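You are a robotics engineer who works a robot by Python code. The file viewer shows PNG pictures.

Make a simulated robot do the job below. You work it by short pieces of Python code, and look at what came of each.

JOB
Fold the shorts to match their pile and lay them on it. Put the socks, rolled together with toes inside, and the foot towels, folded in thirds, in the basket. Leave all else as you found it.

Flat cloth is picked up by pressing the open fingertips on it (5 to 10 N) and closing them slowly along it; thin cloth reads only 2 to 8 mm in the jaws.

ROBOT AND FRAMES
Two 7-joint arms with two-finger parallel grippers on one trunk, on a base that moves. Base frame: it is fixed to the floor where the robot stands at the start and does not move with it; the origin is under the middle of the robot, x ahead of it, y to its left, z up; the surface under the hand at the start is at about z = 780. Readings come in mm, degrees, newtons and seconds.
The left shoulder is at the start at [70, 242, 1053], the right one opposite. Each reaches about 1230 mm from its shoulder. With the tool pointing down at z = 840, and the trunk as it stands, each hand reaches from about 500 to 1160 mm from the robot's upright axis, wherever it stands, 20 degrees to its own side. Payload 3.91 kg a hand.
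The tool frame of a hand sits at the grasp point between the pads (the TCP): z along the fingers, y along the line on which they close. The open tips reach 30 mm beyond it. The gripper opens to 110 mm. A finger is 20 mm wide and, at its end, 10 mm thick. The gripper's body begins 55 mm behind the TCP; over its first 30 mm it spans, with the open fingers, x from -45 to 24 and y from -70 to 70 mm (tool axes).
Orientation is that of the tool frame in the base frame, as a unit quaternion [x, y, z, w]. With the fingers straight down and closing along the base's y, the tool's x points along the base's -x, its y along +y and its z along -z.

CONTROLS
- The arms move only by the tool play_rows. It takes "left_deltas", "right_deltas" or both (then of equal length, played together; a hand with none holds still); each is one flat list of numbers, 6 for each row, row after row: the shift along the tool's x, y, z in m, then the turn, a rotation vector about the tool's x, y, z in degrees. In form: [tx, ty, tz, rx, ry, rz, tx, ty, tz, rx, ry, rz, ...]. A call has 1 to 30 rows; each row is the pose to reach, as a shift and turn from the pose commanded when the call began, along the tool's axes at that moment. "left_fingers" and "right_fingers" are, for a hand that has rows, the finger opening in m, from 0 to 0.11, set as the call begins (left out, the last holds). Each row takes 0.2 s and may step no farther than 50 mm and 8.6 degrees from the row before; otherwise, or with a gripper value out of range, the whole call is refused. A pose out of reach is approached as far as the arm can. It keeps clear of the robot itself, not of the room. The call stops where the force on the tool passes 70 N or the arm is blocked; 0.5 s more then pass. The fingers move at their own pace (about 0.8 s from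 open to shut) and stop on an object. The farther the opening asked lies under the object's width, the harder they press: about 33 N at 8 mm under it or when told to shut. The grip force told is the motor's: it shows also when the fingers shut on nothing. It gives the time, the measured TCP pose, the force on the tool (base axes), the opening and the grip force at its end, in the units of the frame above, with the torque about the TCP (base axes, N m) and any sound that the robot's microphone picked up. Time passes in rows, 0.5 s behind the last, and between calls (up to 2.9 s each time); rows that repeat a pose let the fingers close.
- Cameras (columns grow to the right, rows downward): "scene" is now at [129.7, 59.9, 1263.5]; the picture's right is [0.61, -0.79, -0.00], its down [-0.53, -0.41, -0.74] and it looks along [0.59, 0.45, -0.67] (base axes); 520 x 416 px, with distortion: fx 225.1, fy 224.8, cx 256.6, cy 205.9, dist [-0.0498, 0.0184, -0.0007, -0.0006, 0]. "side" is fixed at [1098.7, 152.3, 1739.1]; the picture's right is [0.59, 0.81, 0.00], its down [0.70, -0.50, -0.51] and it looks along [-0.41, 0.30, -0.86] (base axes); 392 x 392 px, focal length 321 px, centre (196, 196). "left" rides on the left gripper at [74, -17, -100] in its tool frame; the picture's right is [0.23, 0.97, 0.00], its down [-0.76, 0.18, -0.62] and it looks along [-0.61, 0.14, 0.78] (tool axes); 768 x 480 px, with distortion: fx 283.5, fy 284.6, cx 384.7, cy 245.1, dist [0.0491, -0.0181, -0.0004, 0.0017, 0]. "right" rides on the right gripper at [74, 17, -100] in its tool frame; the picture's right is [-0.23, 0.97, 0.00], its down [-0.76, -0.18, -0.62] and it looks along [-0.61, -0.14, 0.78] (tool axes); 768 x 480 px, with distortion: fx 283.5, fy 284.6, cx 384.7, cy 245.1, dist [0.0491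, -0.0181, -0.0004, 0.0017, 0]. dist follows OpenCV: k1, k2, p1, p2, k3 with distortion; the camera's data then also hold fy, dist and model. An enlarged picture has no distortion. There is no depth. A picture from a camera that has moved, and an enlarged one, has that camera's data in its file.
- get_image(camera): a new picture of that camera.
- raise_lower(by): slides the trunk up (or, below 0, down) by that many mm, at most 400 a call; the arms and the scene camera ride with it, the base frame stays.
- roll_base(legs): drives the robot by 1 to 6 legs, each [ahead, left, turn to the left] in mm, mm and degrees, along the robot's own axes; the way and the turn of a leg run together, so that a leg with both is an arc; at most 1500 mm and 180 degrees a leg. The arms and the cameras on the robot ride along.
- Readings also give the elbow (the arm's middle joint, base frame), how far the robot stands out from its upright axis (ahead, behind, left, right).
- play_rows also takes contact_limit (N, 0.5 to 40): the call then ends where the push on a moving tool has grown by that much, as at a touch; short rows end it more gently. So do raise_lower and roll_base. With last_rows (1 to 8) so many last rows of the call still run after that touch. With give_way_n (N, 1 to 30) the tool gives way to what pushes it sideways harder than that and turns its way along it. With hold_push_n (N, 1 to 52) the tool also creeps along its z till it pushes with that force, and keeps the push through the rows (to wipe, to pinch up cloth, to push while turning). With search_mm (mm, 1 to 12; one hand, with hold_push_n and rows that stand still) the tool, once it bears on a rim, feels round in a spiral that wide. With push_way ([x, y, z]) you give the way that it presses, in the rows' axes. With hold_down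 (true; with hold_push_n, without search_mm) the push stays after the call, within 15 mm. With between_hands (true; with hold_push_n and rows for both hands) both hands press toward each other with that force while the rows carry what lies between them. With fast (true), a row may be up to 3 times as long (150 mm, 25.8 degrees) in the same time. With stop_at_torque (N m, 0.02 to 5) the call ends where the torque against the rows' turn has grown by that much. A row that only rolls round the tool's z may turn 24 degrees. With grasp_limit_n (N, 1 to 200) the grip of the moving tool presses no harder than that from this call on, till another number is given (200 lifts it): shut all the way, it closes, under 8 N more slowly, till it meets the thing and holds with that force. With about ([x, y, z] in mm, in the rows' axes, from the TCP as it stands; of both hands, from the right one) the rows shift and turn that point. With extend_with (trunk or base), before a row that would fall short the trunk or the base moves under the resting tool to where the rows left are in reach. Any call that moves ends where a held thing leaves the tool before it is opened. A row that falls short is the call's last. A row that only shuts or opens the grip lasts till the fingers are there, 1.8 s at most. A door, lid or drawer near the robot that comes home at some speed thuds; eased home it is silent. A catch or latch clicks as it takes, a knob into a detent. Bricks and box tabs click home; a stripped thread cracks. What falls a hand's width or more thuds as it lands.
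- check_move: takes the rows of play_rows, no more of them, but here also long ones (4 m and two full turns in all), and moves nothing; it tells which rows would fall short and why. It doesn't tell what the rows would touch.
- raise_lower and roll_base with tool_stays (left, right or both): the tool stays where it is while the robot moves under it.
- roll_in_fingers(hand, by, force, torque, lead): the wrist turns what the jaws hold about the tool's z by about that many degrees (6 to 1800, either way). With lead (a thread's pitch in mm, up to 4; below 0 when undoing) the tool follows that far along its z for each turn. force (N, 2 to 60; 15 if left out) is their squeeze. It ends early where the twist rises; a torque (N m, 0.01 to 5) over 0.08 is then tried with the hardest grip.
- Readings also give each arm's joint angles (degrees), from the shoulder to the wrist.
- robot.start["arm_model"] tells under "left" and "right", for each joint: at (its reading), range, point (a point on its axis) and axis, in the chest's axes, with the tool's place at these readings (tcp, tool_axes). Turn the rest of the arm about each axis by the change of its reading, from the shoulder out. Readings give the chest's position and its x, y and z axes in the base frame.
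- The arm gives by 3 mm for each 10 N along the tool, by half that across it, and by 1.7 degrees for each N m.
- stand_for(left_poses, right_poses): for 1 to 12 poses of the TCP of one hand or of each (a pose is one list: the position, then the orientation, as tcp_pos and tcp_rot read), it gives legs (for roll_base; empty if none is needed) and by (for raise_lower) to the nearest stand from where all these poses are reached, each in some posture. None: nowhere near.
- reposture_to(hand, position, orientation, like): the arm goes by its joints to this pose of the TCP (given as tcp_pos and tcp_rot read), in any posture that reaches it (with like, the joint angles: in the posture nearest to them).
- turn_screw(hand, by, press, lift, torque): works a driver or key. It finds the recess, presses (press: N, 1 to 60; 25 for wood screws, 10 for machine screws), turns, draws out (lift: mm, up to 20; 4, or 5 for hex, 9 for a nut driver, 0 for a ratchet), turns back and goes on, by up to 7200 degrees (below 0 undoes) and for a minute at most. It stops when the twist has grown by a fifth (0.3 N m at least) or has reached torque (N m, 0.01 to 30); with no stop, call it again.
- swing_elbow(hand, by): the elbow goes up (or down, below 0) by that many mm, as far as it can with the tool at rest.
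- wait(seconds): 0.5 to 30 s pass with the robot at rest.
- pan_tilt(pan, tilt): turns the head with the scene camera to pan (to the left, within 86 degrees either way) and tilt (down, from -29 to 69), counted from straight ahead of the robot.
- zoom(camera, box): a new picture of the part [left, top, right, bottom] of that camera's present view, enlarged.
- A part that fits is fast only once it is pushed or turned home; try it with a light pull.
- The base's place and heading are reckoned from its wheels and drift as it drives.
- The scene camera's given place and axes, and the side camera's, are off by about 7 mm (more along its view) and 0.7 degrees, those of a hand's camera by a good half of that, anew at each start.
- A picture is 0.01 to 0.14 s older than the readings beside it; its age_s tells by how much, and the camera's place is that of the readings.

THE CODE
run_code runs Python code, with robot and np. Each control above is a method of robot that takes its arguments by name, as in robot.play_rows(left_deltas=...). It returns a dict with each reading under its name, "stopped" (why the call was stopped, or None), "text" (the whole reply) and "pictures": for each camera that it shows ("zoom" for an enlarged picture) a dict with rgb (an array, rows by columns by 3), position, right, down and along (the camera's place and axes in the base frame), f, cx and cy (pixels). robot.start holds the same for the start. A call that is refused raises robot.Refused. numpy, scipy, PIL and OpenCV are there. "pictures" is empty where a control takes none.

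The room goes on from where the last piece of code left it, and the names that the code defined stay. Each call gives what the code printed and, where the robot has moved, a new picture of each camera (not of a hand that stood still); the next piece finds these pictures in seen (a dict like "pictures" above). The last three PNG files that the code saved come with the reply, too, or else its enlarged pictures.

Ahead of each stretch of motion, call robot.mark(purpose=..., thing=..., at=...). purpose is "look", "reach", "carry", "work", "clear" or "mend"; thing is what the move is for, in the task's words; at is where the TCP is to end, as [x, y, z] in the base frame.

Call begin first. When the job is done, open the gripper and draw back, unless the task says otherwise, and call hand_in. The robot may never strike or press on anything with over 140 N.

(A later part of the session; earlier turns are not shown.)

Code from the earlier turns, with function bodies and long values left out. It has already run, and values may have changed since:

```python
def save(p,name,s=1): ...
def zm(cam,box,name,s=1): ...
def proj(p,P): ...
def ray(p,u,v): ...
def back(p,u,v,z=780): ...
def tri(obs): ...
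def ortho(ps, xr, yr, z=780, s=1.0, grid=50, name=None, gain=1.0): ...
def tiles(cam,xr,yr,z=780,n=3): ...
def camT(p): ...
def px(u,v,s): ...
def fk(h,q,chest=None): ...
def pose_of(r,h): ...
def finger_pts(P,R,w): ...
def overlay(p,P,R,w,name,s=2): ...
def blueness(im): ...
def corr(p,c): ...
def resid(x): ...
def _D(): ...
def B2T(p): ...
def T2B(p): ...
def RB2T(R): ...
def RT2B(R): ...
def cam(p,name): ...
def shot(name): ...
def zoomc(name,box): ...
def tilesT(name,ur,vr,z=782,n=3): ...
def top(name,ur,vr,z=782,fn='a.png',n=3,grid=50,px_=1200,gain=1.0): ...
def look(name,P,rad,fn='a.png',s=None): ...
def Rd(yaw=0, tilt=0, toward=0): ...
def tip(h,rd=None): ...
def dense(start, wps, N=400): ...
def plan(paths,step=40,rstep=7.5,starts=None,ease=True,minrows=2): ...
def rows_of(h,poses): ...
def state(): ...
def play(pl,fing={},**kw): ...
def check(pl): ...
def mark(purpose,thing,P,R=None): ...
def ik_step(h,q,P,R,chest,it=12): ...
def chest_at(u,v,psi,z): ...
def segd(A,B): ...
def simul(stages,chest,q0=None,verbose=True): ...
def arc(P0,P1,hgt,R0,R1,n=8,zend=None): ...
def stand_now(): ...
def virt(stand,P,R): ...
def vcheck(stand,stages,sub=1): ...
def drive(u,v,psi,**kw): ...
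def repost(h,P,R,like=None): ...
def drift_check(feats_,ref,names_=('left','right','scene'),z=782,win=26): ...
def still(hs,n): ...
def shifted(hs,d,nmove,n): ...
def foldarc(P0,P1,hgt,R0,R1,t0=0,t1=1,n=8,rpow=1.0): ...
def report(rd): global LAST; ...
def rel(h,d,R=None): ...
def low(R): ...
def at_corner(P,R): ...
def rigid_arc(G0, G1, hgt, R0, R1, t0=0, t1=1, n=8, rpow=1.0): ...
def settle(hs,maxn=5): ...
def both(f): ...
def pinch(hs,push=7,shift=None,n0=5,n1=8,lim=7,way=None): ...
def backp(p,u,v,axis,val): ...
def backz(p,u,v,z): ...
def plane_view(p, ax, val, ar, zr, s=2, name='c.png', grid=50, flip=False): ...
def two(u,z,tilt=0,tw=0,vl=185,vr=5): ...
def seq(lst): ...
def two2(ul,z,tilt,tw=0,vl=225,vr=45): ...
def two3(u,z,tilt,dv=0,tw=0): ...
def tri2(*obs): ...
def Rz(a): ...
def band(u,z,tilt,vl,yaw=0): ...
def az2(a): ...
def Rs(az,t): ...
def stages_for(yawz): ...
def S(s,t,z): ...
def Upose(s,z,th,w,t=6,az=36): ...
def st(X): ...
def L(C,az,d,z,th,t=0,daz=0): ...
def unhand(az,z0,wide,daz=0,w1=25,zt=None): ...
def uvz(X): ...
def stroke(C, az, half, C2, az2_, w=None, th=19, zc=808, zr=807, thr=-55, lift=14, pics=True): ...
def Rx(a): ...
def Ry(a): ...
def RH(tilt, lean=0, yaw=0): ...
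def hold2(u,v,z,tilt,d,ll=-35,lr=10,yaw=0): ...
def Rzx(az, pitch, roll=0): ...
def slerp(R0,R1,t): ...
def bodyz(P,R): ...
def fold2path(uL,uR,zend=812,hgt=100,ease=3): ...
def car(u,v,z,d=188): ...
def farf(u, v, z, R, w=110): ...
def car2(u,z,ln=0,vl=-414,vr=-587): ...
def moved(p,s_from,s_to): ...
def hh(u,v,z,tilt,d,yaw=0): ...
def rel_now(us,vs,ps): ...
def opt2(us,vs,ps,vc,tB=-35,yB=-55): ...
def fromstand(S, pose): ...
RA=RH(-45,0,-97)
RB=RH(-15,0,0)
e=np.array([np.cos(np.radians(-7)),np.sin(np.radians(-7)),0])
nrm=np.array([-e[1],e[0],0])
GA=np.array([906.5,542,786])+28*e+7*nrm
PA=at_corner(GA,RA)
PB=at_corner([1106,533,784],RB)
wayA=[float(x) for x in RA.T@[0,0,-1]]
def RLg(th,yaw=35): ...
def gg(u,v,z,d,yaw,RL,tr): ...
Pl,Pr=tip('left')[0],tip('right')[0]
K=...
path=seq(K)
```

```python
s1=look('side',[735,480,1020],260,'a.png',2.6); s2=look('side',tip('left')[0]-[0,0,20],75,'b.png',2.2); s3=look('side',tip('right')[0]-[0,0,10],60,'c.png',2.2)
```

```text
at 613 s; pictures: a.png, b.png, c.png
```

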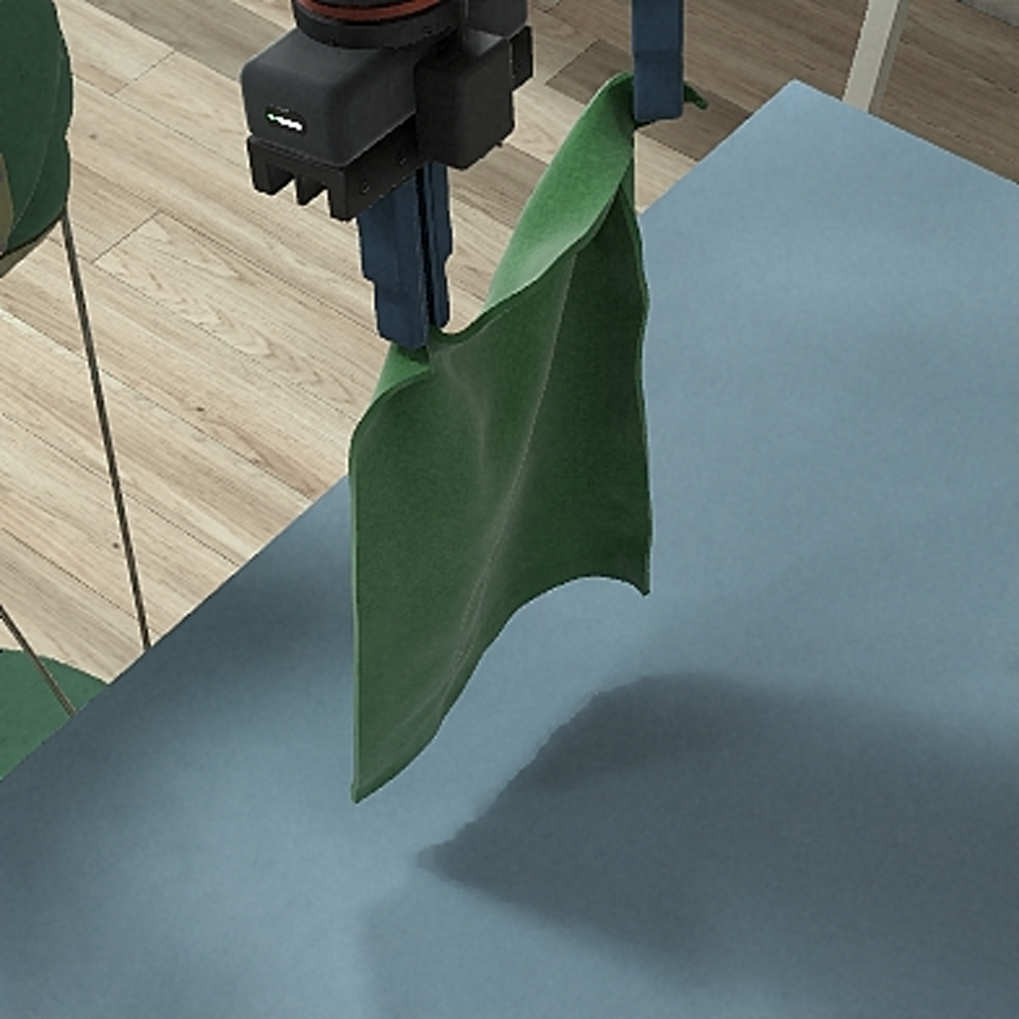

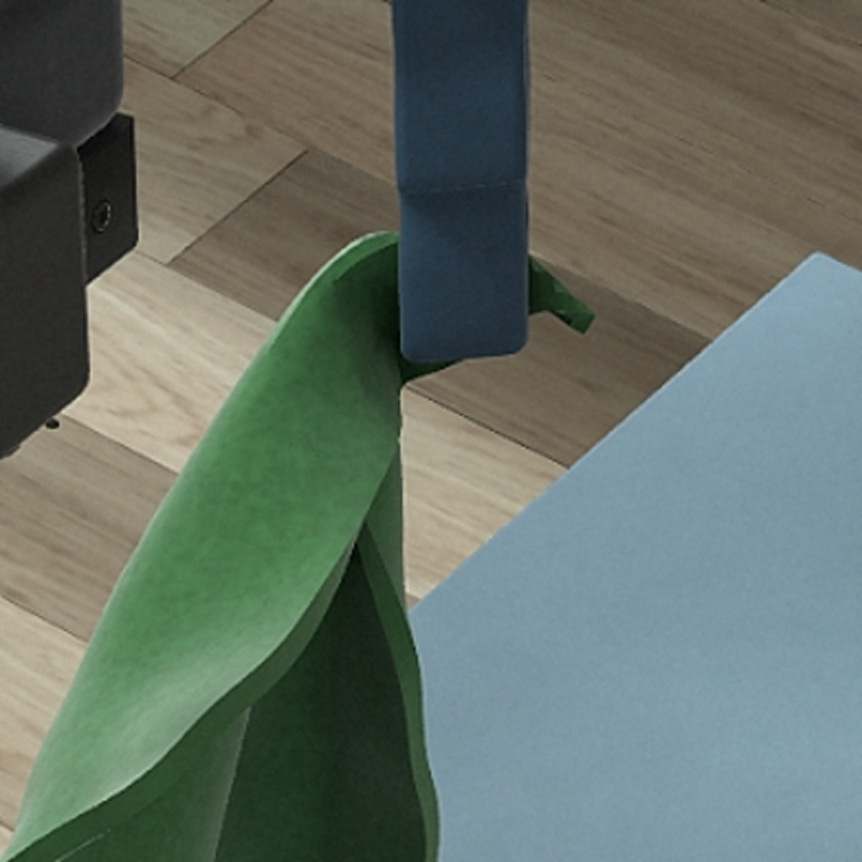

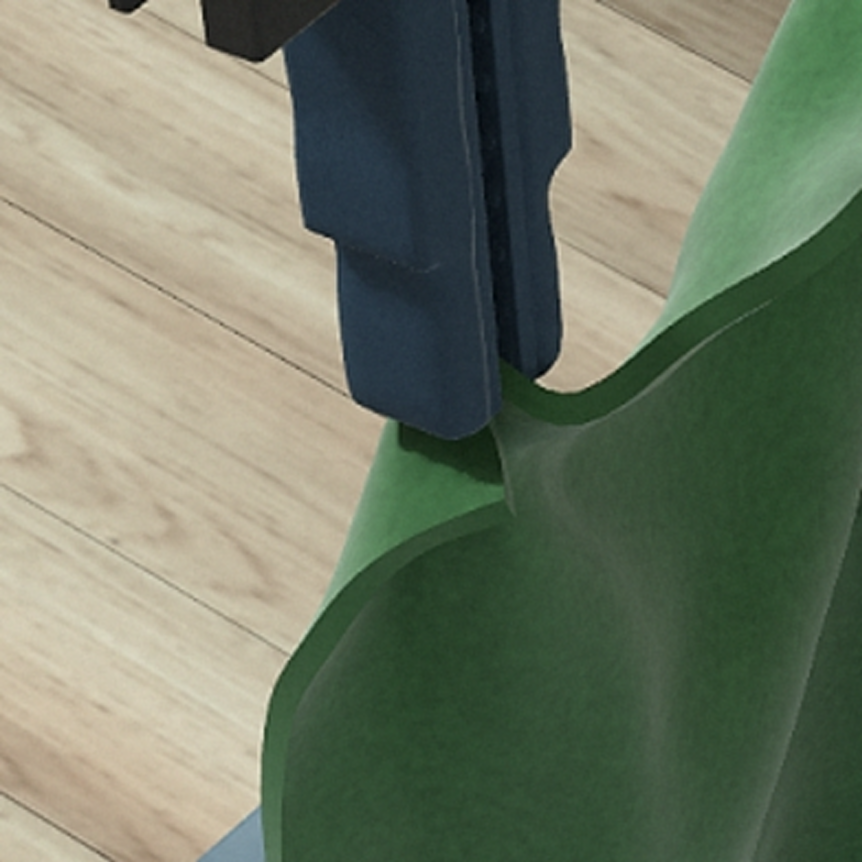

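```python
K=[gg(860,473,1208,185,0,RLg(30,37),10),gg(985,473,1202,186,0,RLg(30,40),10),gg(1015,473,1180,186,0,RLg(30,40),10),gg(1003,473,1157,186,0,RLg(30,40),10)]+[gg(u,473,z,186,0,RLg(30,40),10) for u,z in [(965,1130),(905,1085),(825,1015),(750,950),(692,908)]]
path=seq(K); simul([('lay',path)],chest_at(*stand_now()))
mark('work','green foot towel',*path['right'][-1])
play(plan(path,step=26)); state()
top('scene',(620,1120),(260,700),z=785,fn='a.png')
top('side',(620,1120),(260,700),z=785,fn='b.png')
```

```text
lay rows 20 err {'left': 0, 'right': 0} gap 188 elbz 1266 {'left': [101, 48, -116, 141, 60, -65, 137], 'right': [110, 35, -123, 136, 76, -66, 102]}
left tip [693.3 567.1 907.1] z [0.31, -0.16, -0.94] y [-0.56, 0.77, -0.32] w 4.6 gf 20.6 F [ 0.9  0.3 -0.9] q [110, 44, -125, 142, 60, -60, 141] elb [609, 1058, 1323]
right tip [692.1 378.5 906.5] z [0.17, -0.0, -0.99] y [-0.0, 1.0, -0.0] w 2.9 gf 17.7 F [ 0.  -0.2 -0.3] q [115, 33, -127, 137, 77, -62, 104] elb [666, -54, 1380]
a.png scale 2.0
b.png scale 2.0
at 620 s; pictures: scene, right, left, side, a.png, b.png
```

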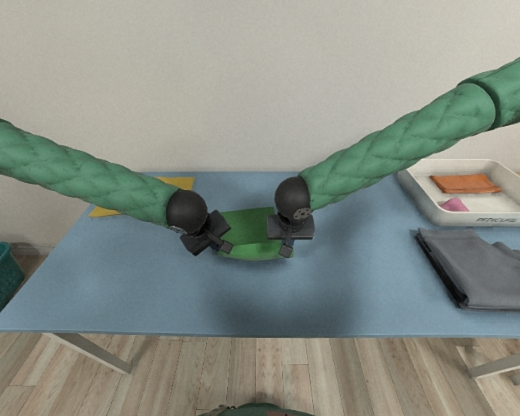

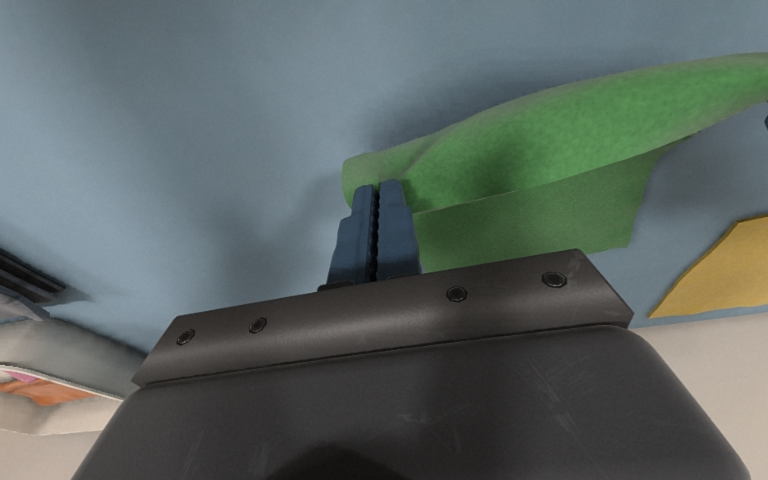

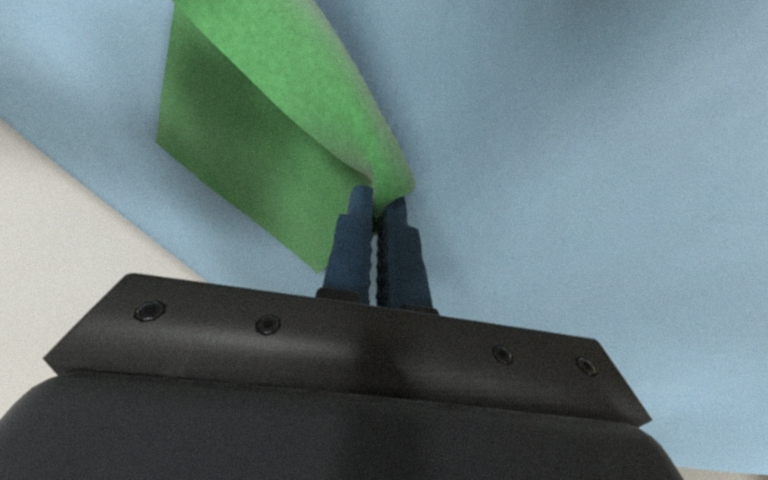

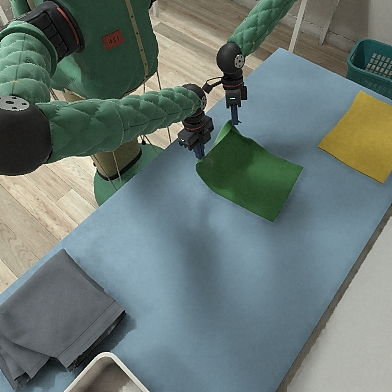

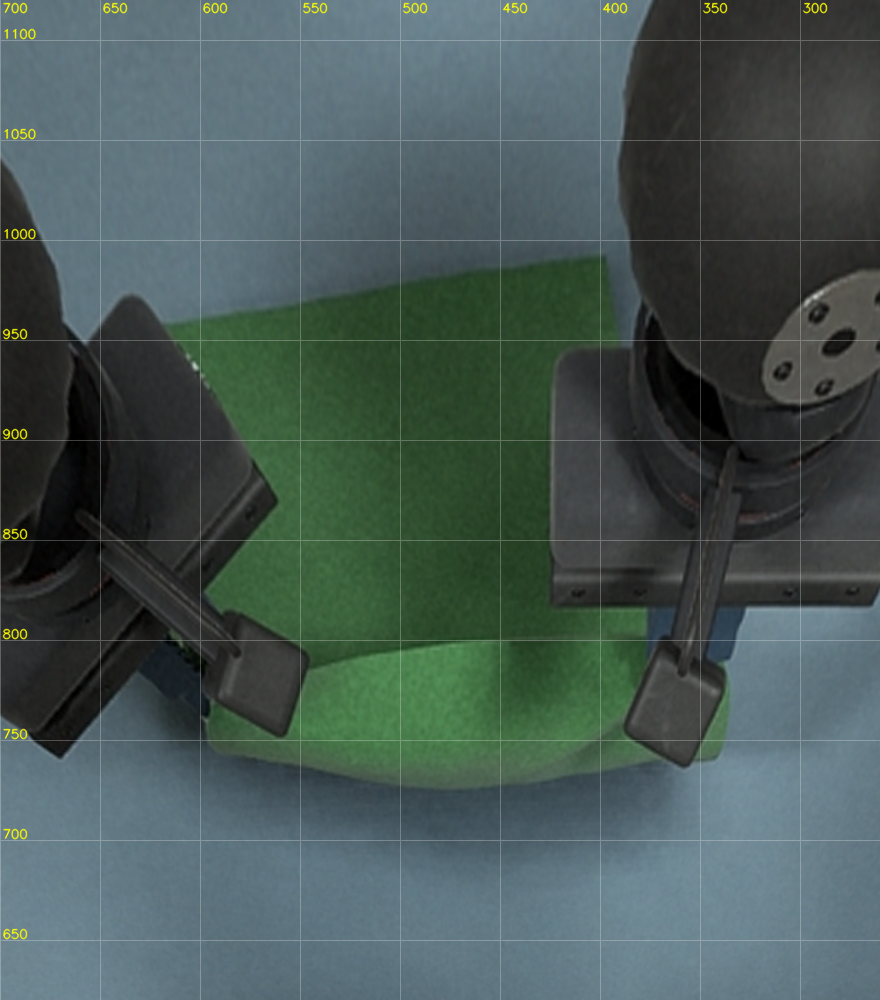

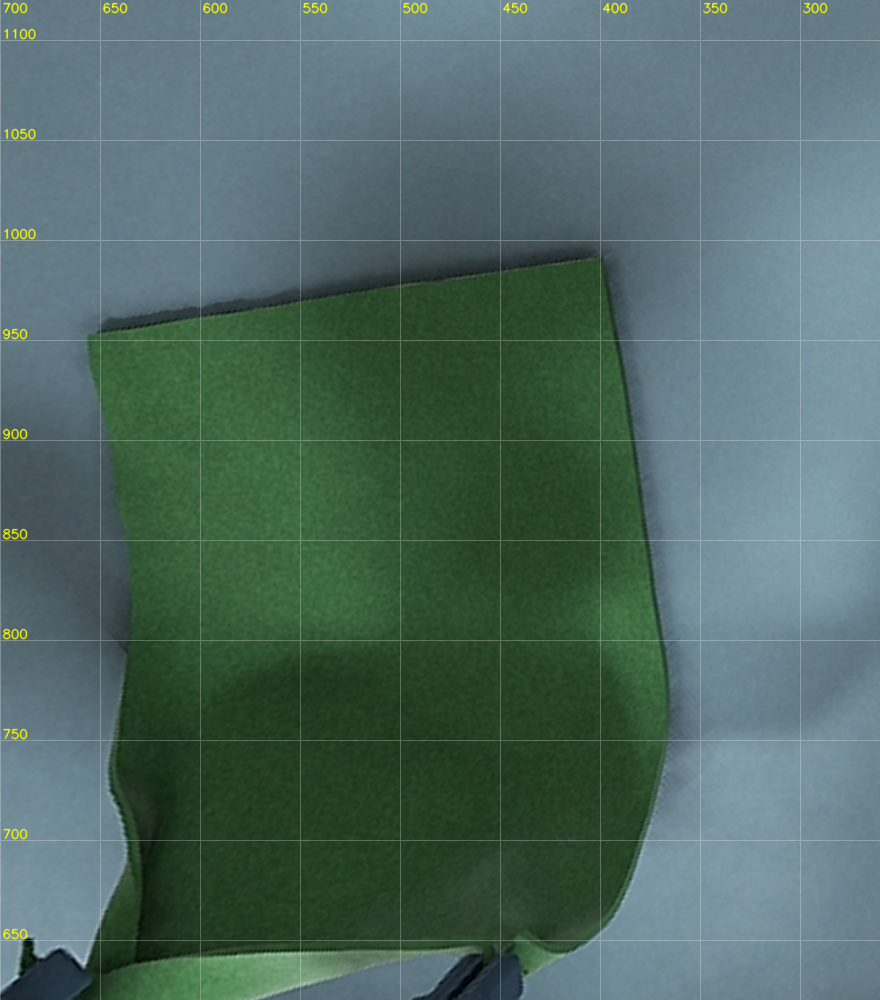

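```python
FR={'F':np.array([974,527,0.]),'phi':8.3}
def TF(a,b,z): return FR['F']+Rz(FR['phi'])@[a,b,0]+[0,0,z]
def TFi(P): return Rz(-FR['phi'])@(np.asarray(P,float)-FR['F'])
print(TFi(tip('left')[0]),TFi(tip('right')[0]))
ph=FR['phi']
def kk(a,z,t,bl,br,dl=0):
    RR=RH(10-45*t,0,ph*min(1,0.3+t)); RL=Rz(ph*min(1,0.3+t))@RLg(30-28*t,40)
    return {'left':(TF(a+dl,bl,z),RL),'right':(TF(a-4*t,br,z),RR)}
K=[kk(-250,912,0.2,90,-97,4),kk(-200,884,0.55,97,-90,4),kk(-164,840,0.85,100,-88,4),kk(-149,808,1,100,-88,5)]
path=seq(K); simul([('fold',path)],chest_at(*stand_now())); print([round(bodyz(*x)) for x in path['left']])
mark('work','green foot towel',*path['right'][-1])
play(plan(path,step=20,rstep=7)); state()
top('scene',(660,1040),(320,700),z=790,fn='a.png')
top('side',(660,1040),(320,700),z=789,fn='b.png')
```

```text
[-272.    80.2  907.1] [-300.4 -106.2  906.5]
fold rows 8 err {'left': 0, 'right': 0} gap 192 elbz 1242 {'left': [102, 41, -127, 111, 103, -54, 107], 'right': [96, 20, -124, 89, 127, -81, 47]}
[973, 953, 911, 879]
left tip [817.8 604.9 807.7] z [-0.14, -0.19, -0.97] y [-0.75, 0.67, -0.03] w 4.8 gf 20.3 F [-1.2  0.1 -1. ] q [101, 42, -124, 112, 100, -56, 109] elb [637, 1042, 1262]
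right tip [835.4 418.8 808.7] z [-0.56, -0.08, -0.82] y [-0.14, 0.99, 0.0] w 2.9 gf 18.4 F [ 0.6  0.1 -0.9] q [96, 22, -121, 91, 124, -82, 49] elb [743, 45, 1237]
a.png scale 2.632
b.png scale 2.632
at 623 s; pictures: scene, right, left, side, a.png, b.png
```

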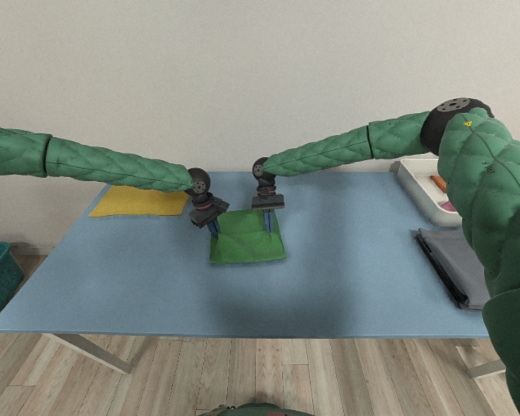

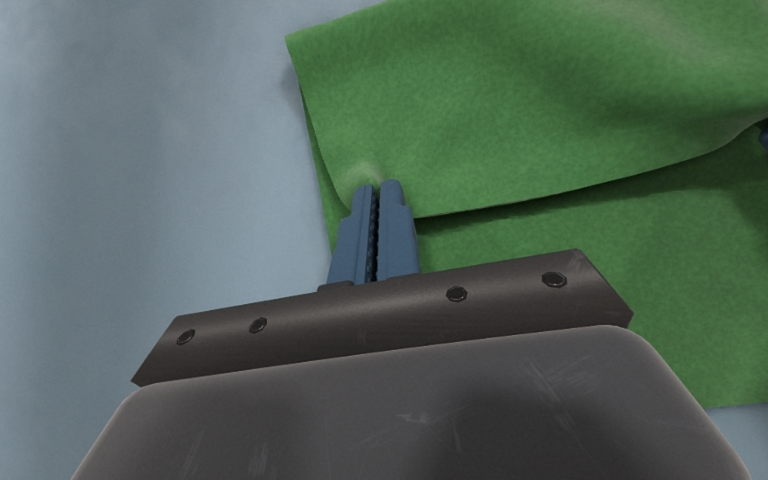

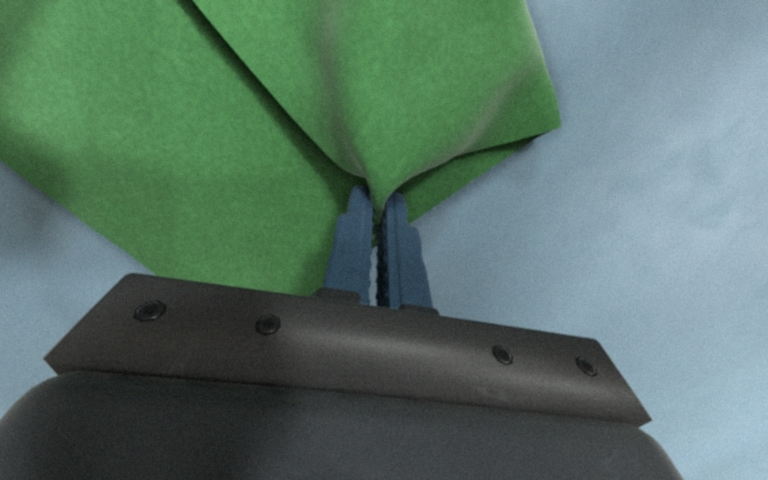

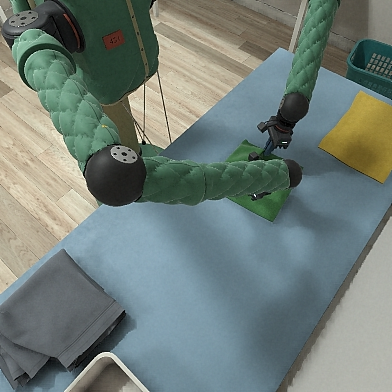

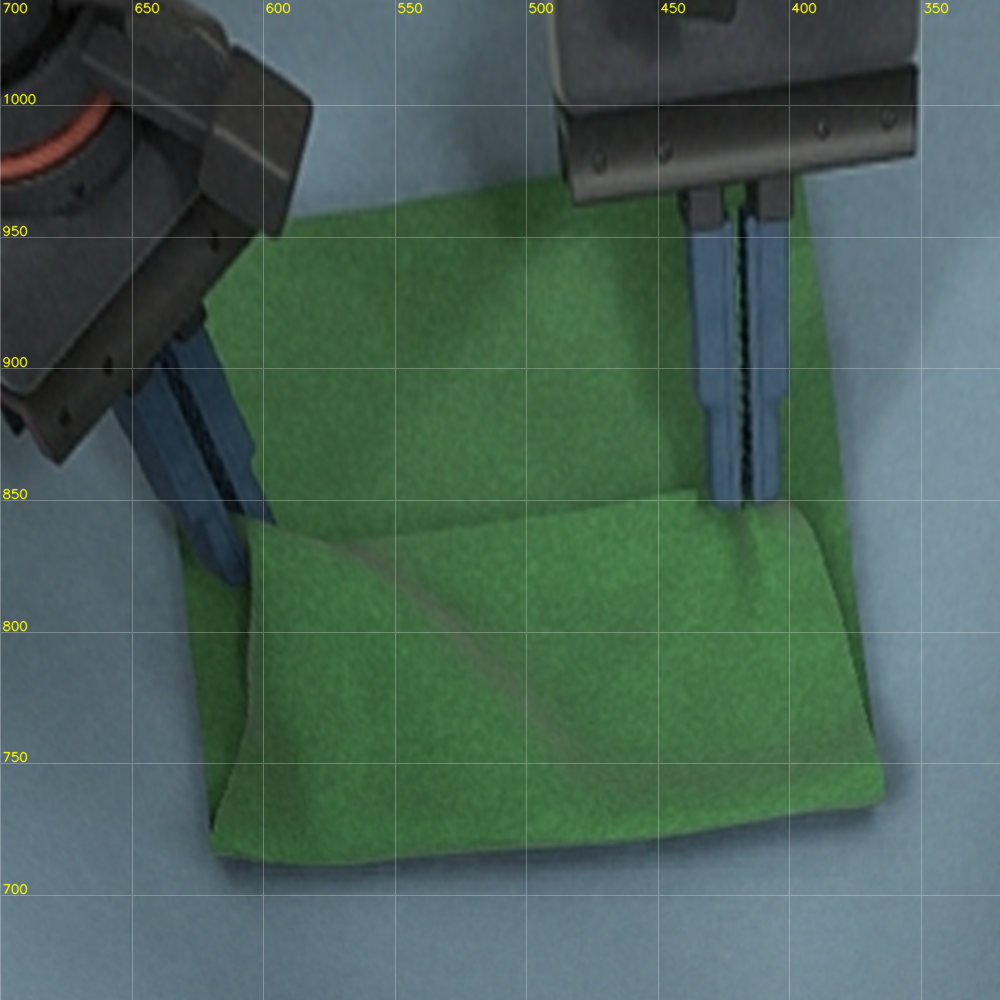

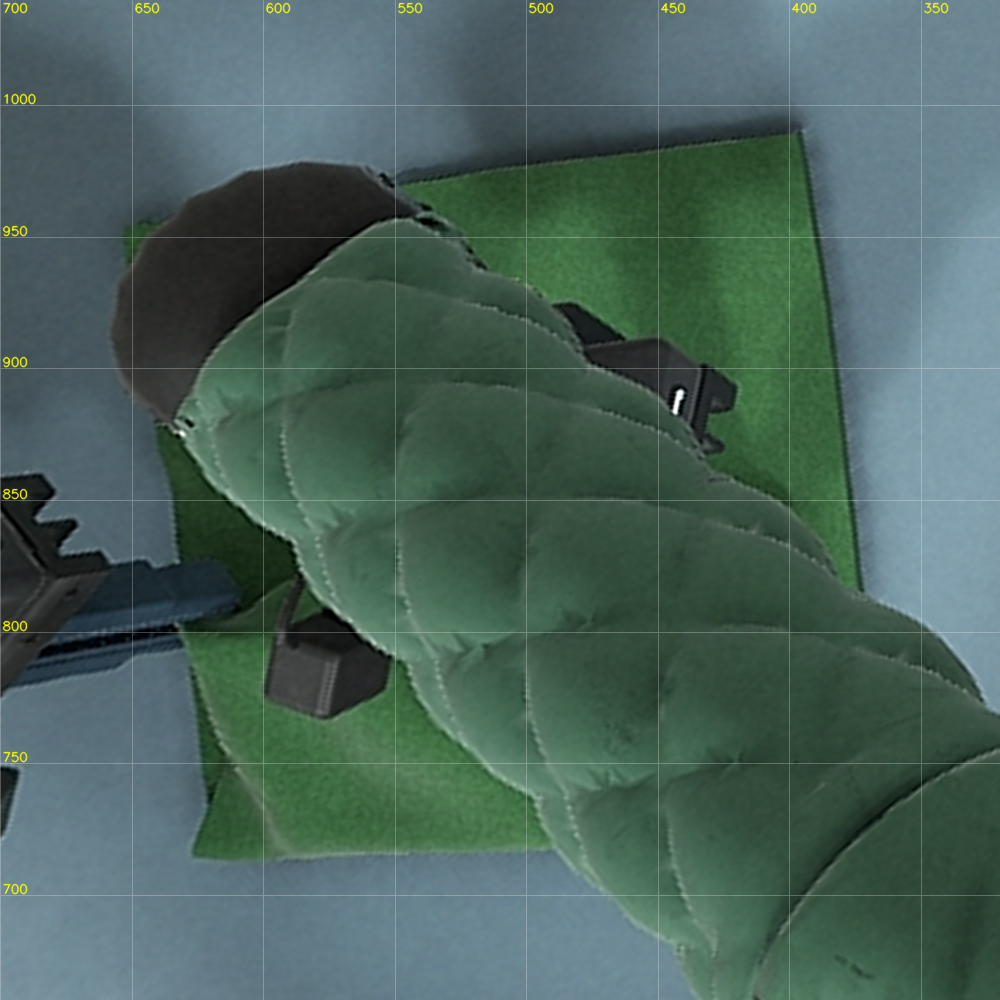

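```python
Pl,Rl=tip('left'); Pr,Rr=tip('right')
path={'left':[(TF(-163,104,806),Rz(ph)@RLg(-6,42))],'right':[(TF(-155,-88,803),Rr)]}
mark('work','green foot towel',*path['left'][-1])
play(plan(path,step=8)); state()
top('scene',(660,1040),(320,700),z=790,fn='a.png')
a=look('left',tip('left')[0]-[30,0,10],100,'b.png',1.3)
```

```text
left tip [797.4 604.8 806.6] z [-0.27, -0.22, -0.94] y [-0.77, 0.64, 0.07] w 4.8 gf 19.8 F [-1.   0.  -0.6] q [99, 42, -123, 111, 109, -59, 107] elb [637, 1044, 1252]
right tip [833.4 417.2 802.8] z [-0.56, -0.08, -0.82] y [-0.14, 0.99, 0.0] w 2.9 gf 18.4 F [ 0.6  0.8 -0.6] q [95, 22, -121, 91, 124, -81, 49] elb [743, 44, 1234]
a.png scale 2.632
at 625 s; pictures: scene, right, left, side, a.png, b.png
```

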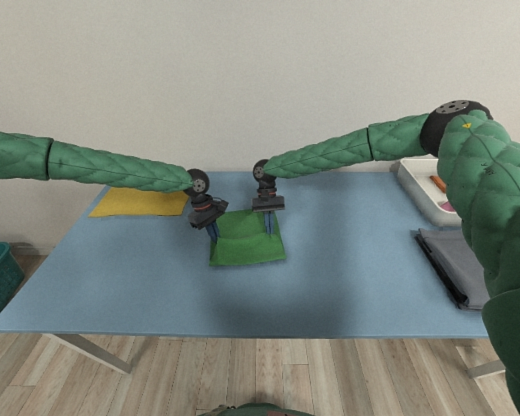

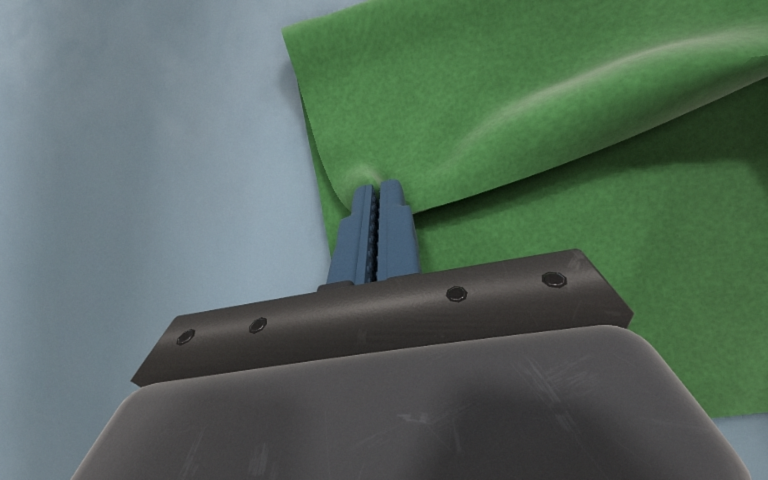

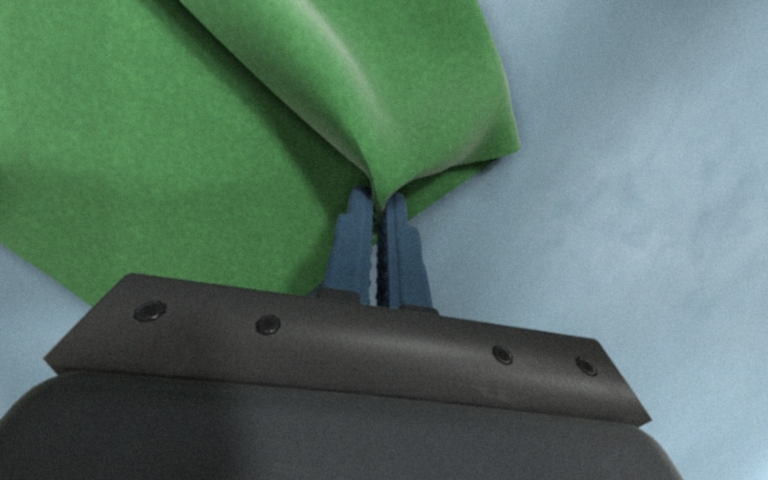

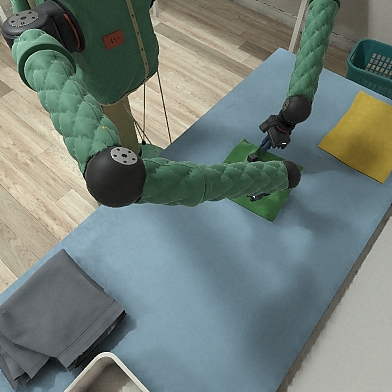

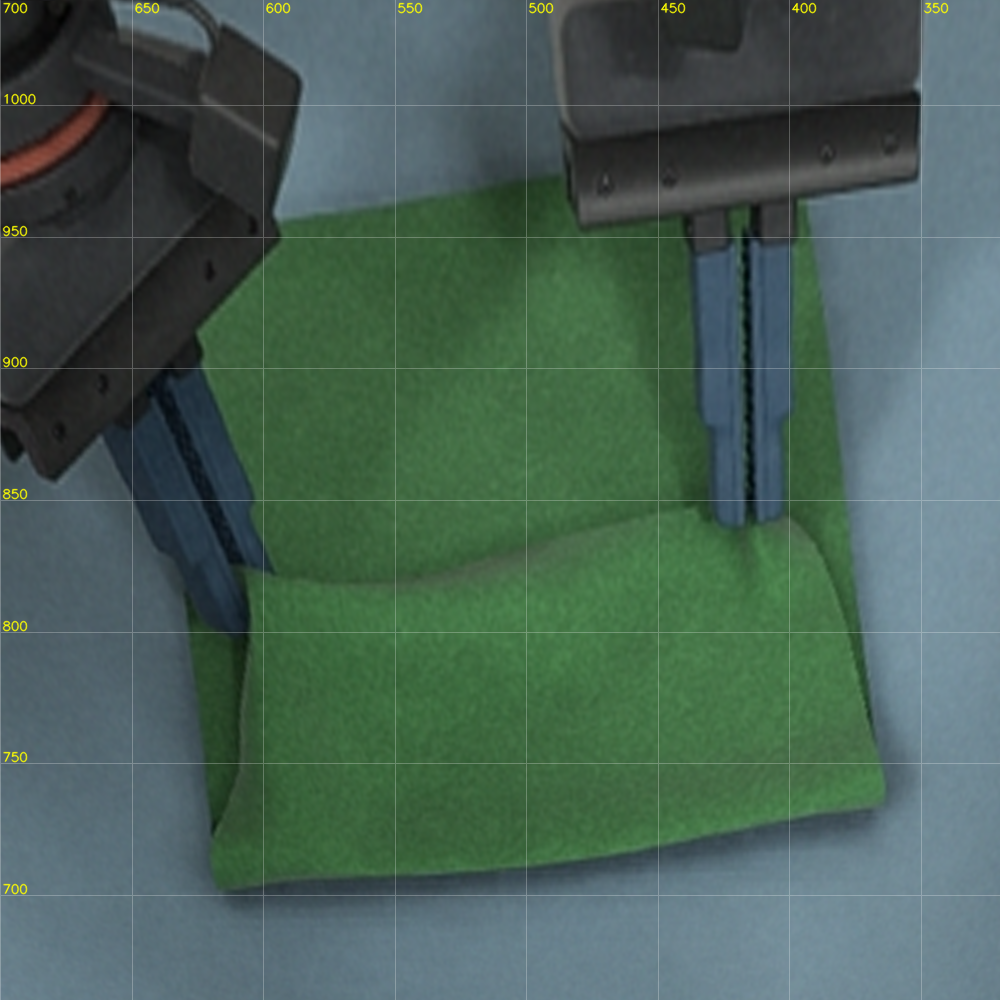

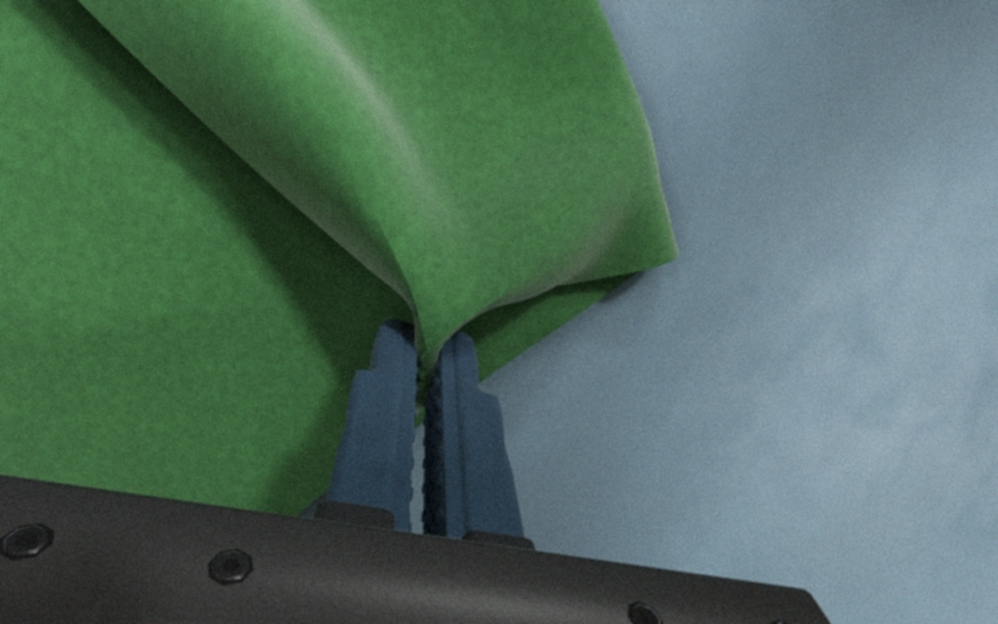

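```python
RP=RH(-45,0,ph)
Pl,Rl=tip('left'); Pr,Rr=tip('right')
path={'left':[(Pl+[3,3,8],Rl),(Pl+[20,14,42],Rl),(TF(-70,108,860),slerp(Rl,RP,0.7)),(TF(-16,100,828),RP)],
      'right':[(Pr+[5,0,6],Rr),(Pr+[30,0,30],Rr),(TF(-70,-100,848),RP),(TF(-16,-104,828),RP)]}
pl=plan(path,step=28,rstep=8); pl={h:[tip(h)]+pl[h] for h in pl}
mark('clear','green foot towel',*path['right'][1])
play({h:pl[h][:4] for h in pl},{'left':48,'right':36},grasp_limit_n=200)
mark('reach','green foot towel',*path['right'][-1])
play({h:pl[h][4:] for h in pl},{'left':36,'right':36}); state()
top('scene',(660,1040),(320,700),z=789,fn='a.png')
top('left',(660,1040),(320,700),z=789,fn='b.png')
top('right',(660,1040),(320,700),z=789,fn='c.png')
```

```text
left tip [943.7 623.8 827.6] z [-0.7, -0.11, -0.71] y [-0.15, 0.99, 0.0] w 36.1 gf 0.1 F [-2.3  2.2  0.2] q [89, 28, -113, 71, 130, -98, 46] elb [715, 925, 1182]
right tip [973.9 422.2 828.2] z [-0.7, -0.11, -0.71] y [-0.15, 0.99, -0.0] w 35.9 gf 0.0 F [ 1.  -0.  -0.9] q [91, 11, -119, 60, 132, -102, 34] elb [766, 144, 1193]
a.png scale 2.632
b.png scale 2.632
c.png scale 2.632
at 628 s; pictures: scene, right, left, side, a.png, b.png, c.png
```

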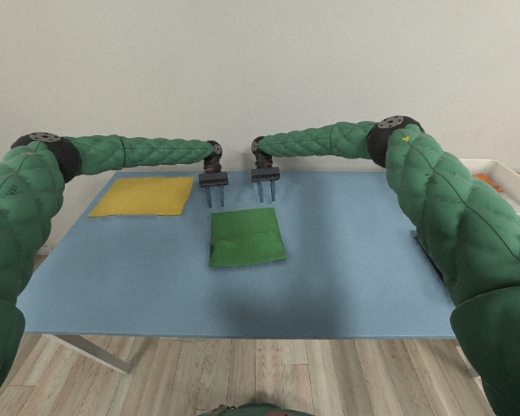

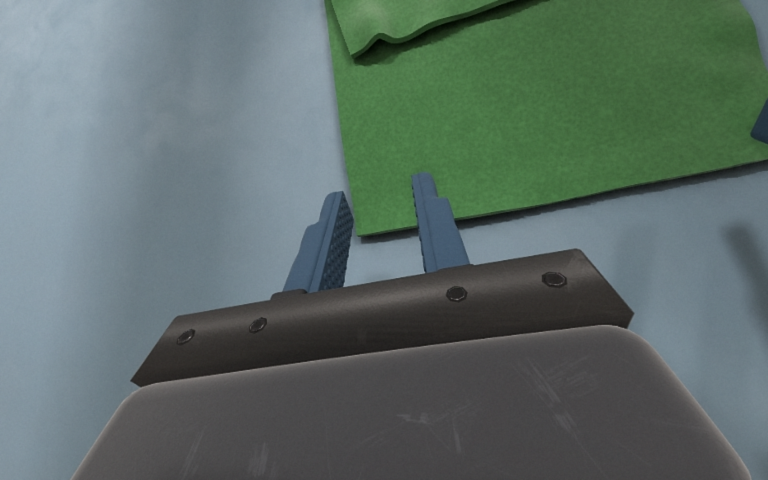

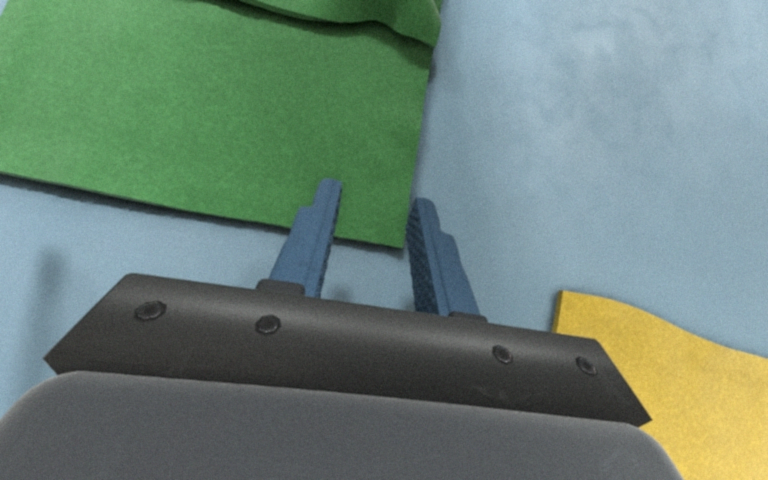

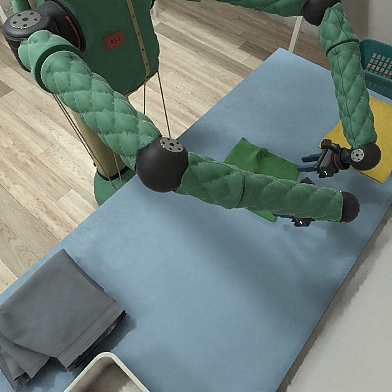

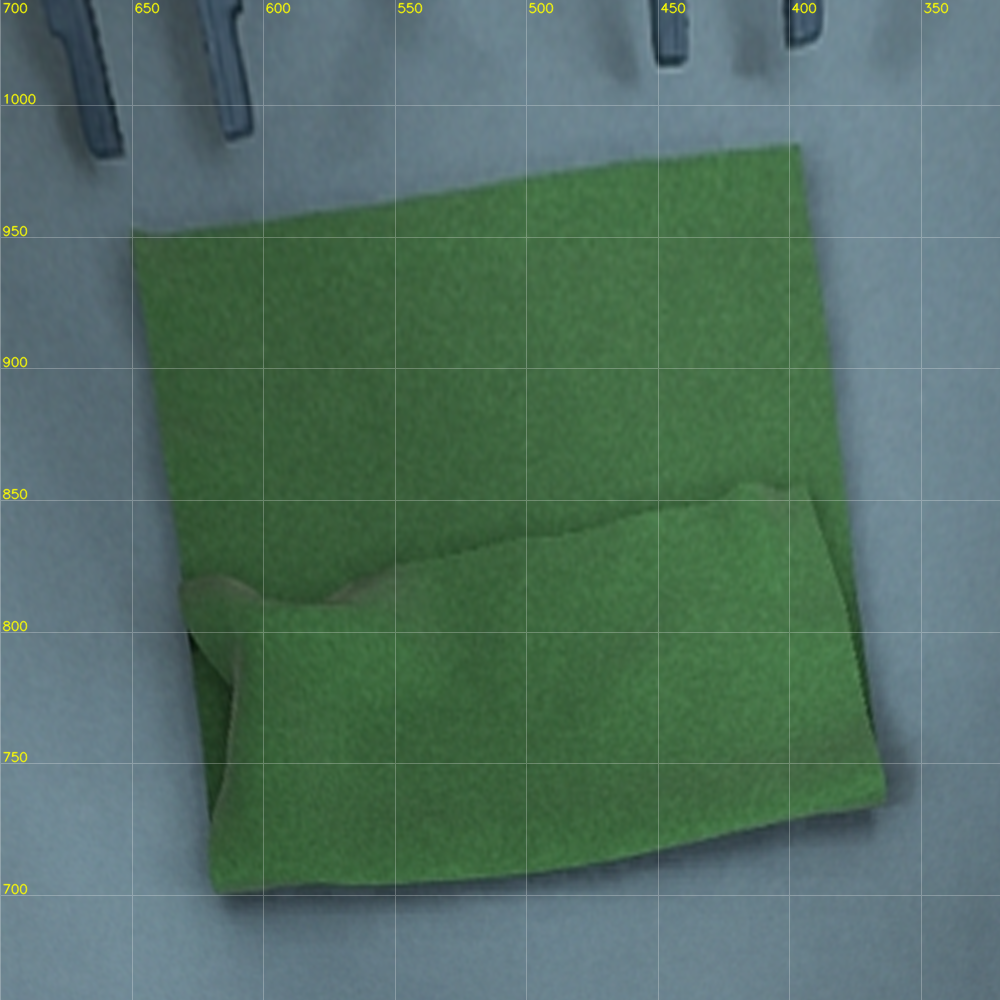

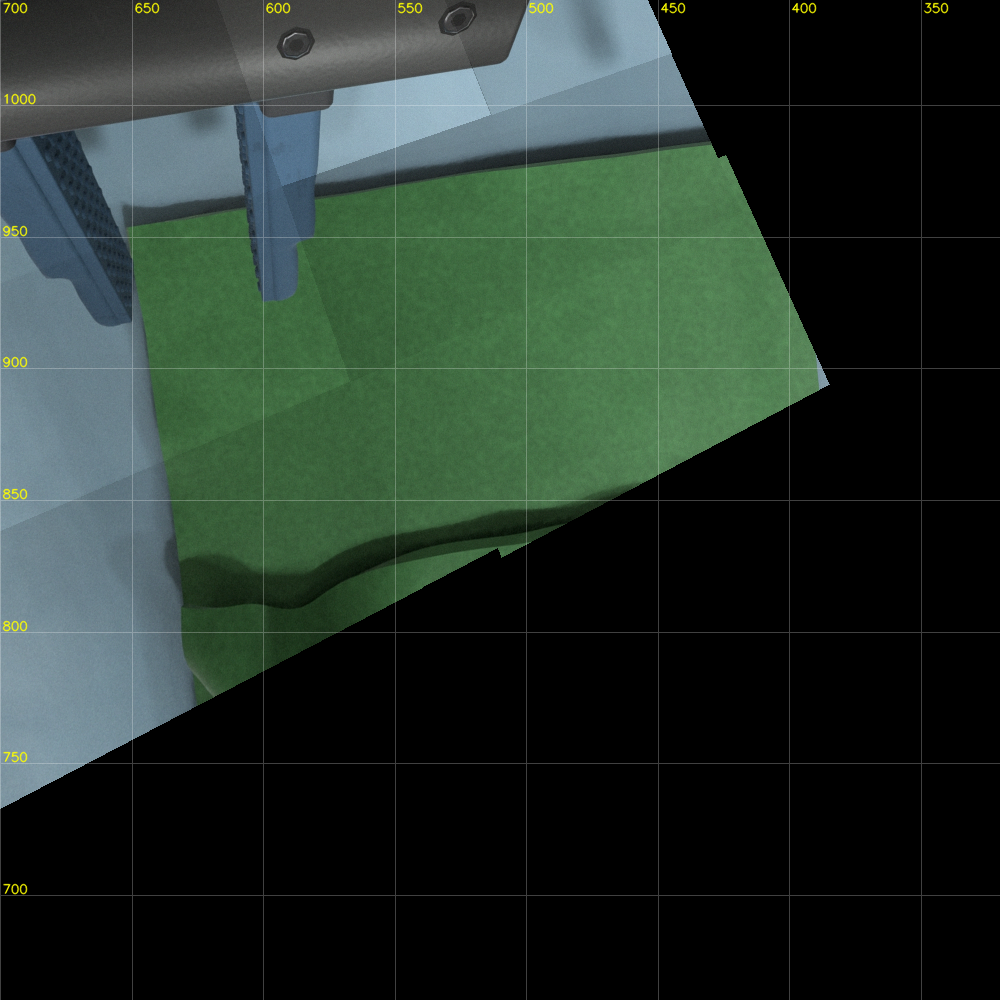

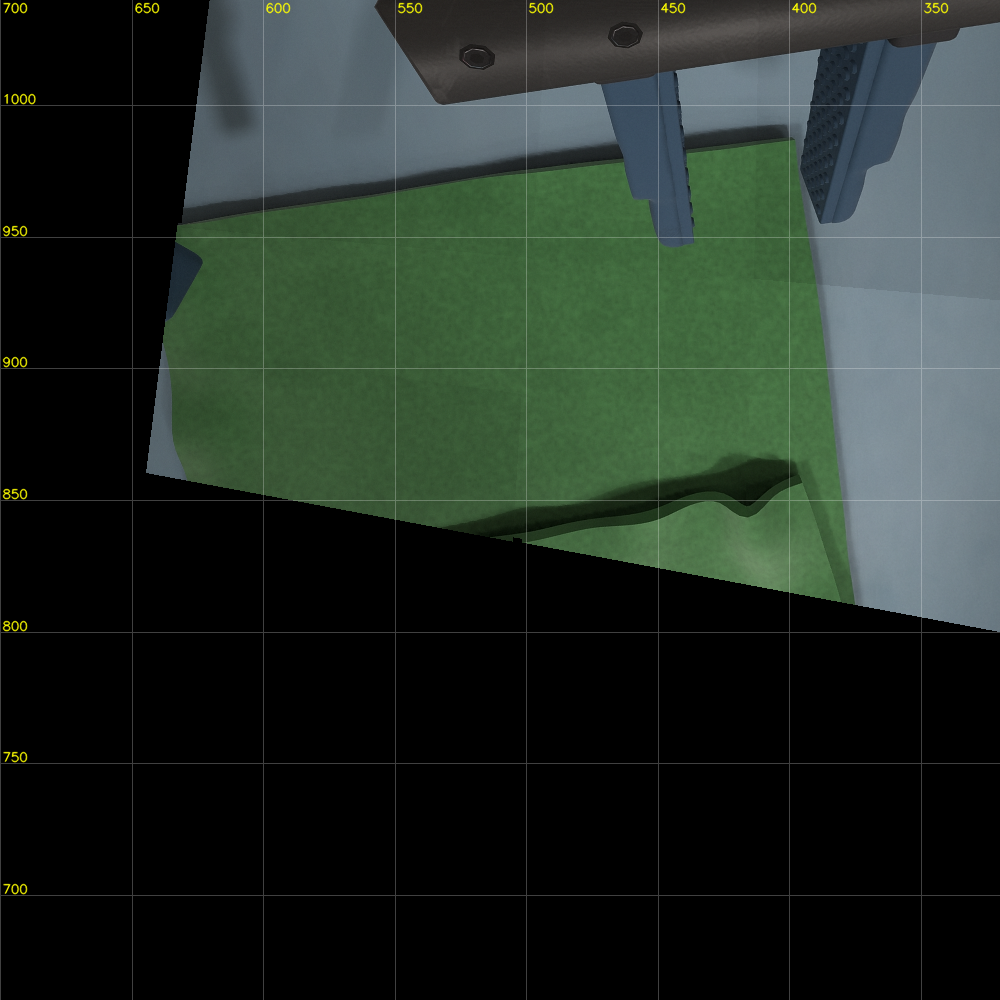

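```python
s1=look('scene',[775,605,795],75,'a.png',2.2); s2=look('side',[775,605,795],80,'b.png',2.4); s3=look('left',[815,605,795],60,'c.png',1.5)
```

```text
at 628 s; pictures: a.png, b.png, c.png
```

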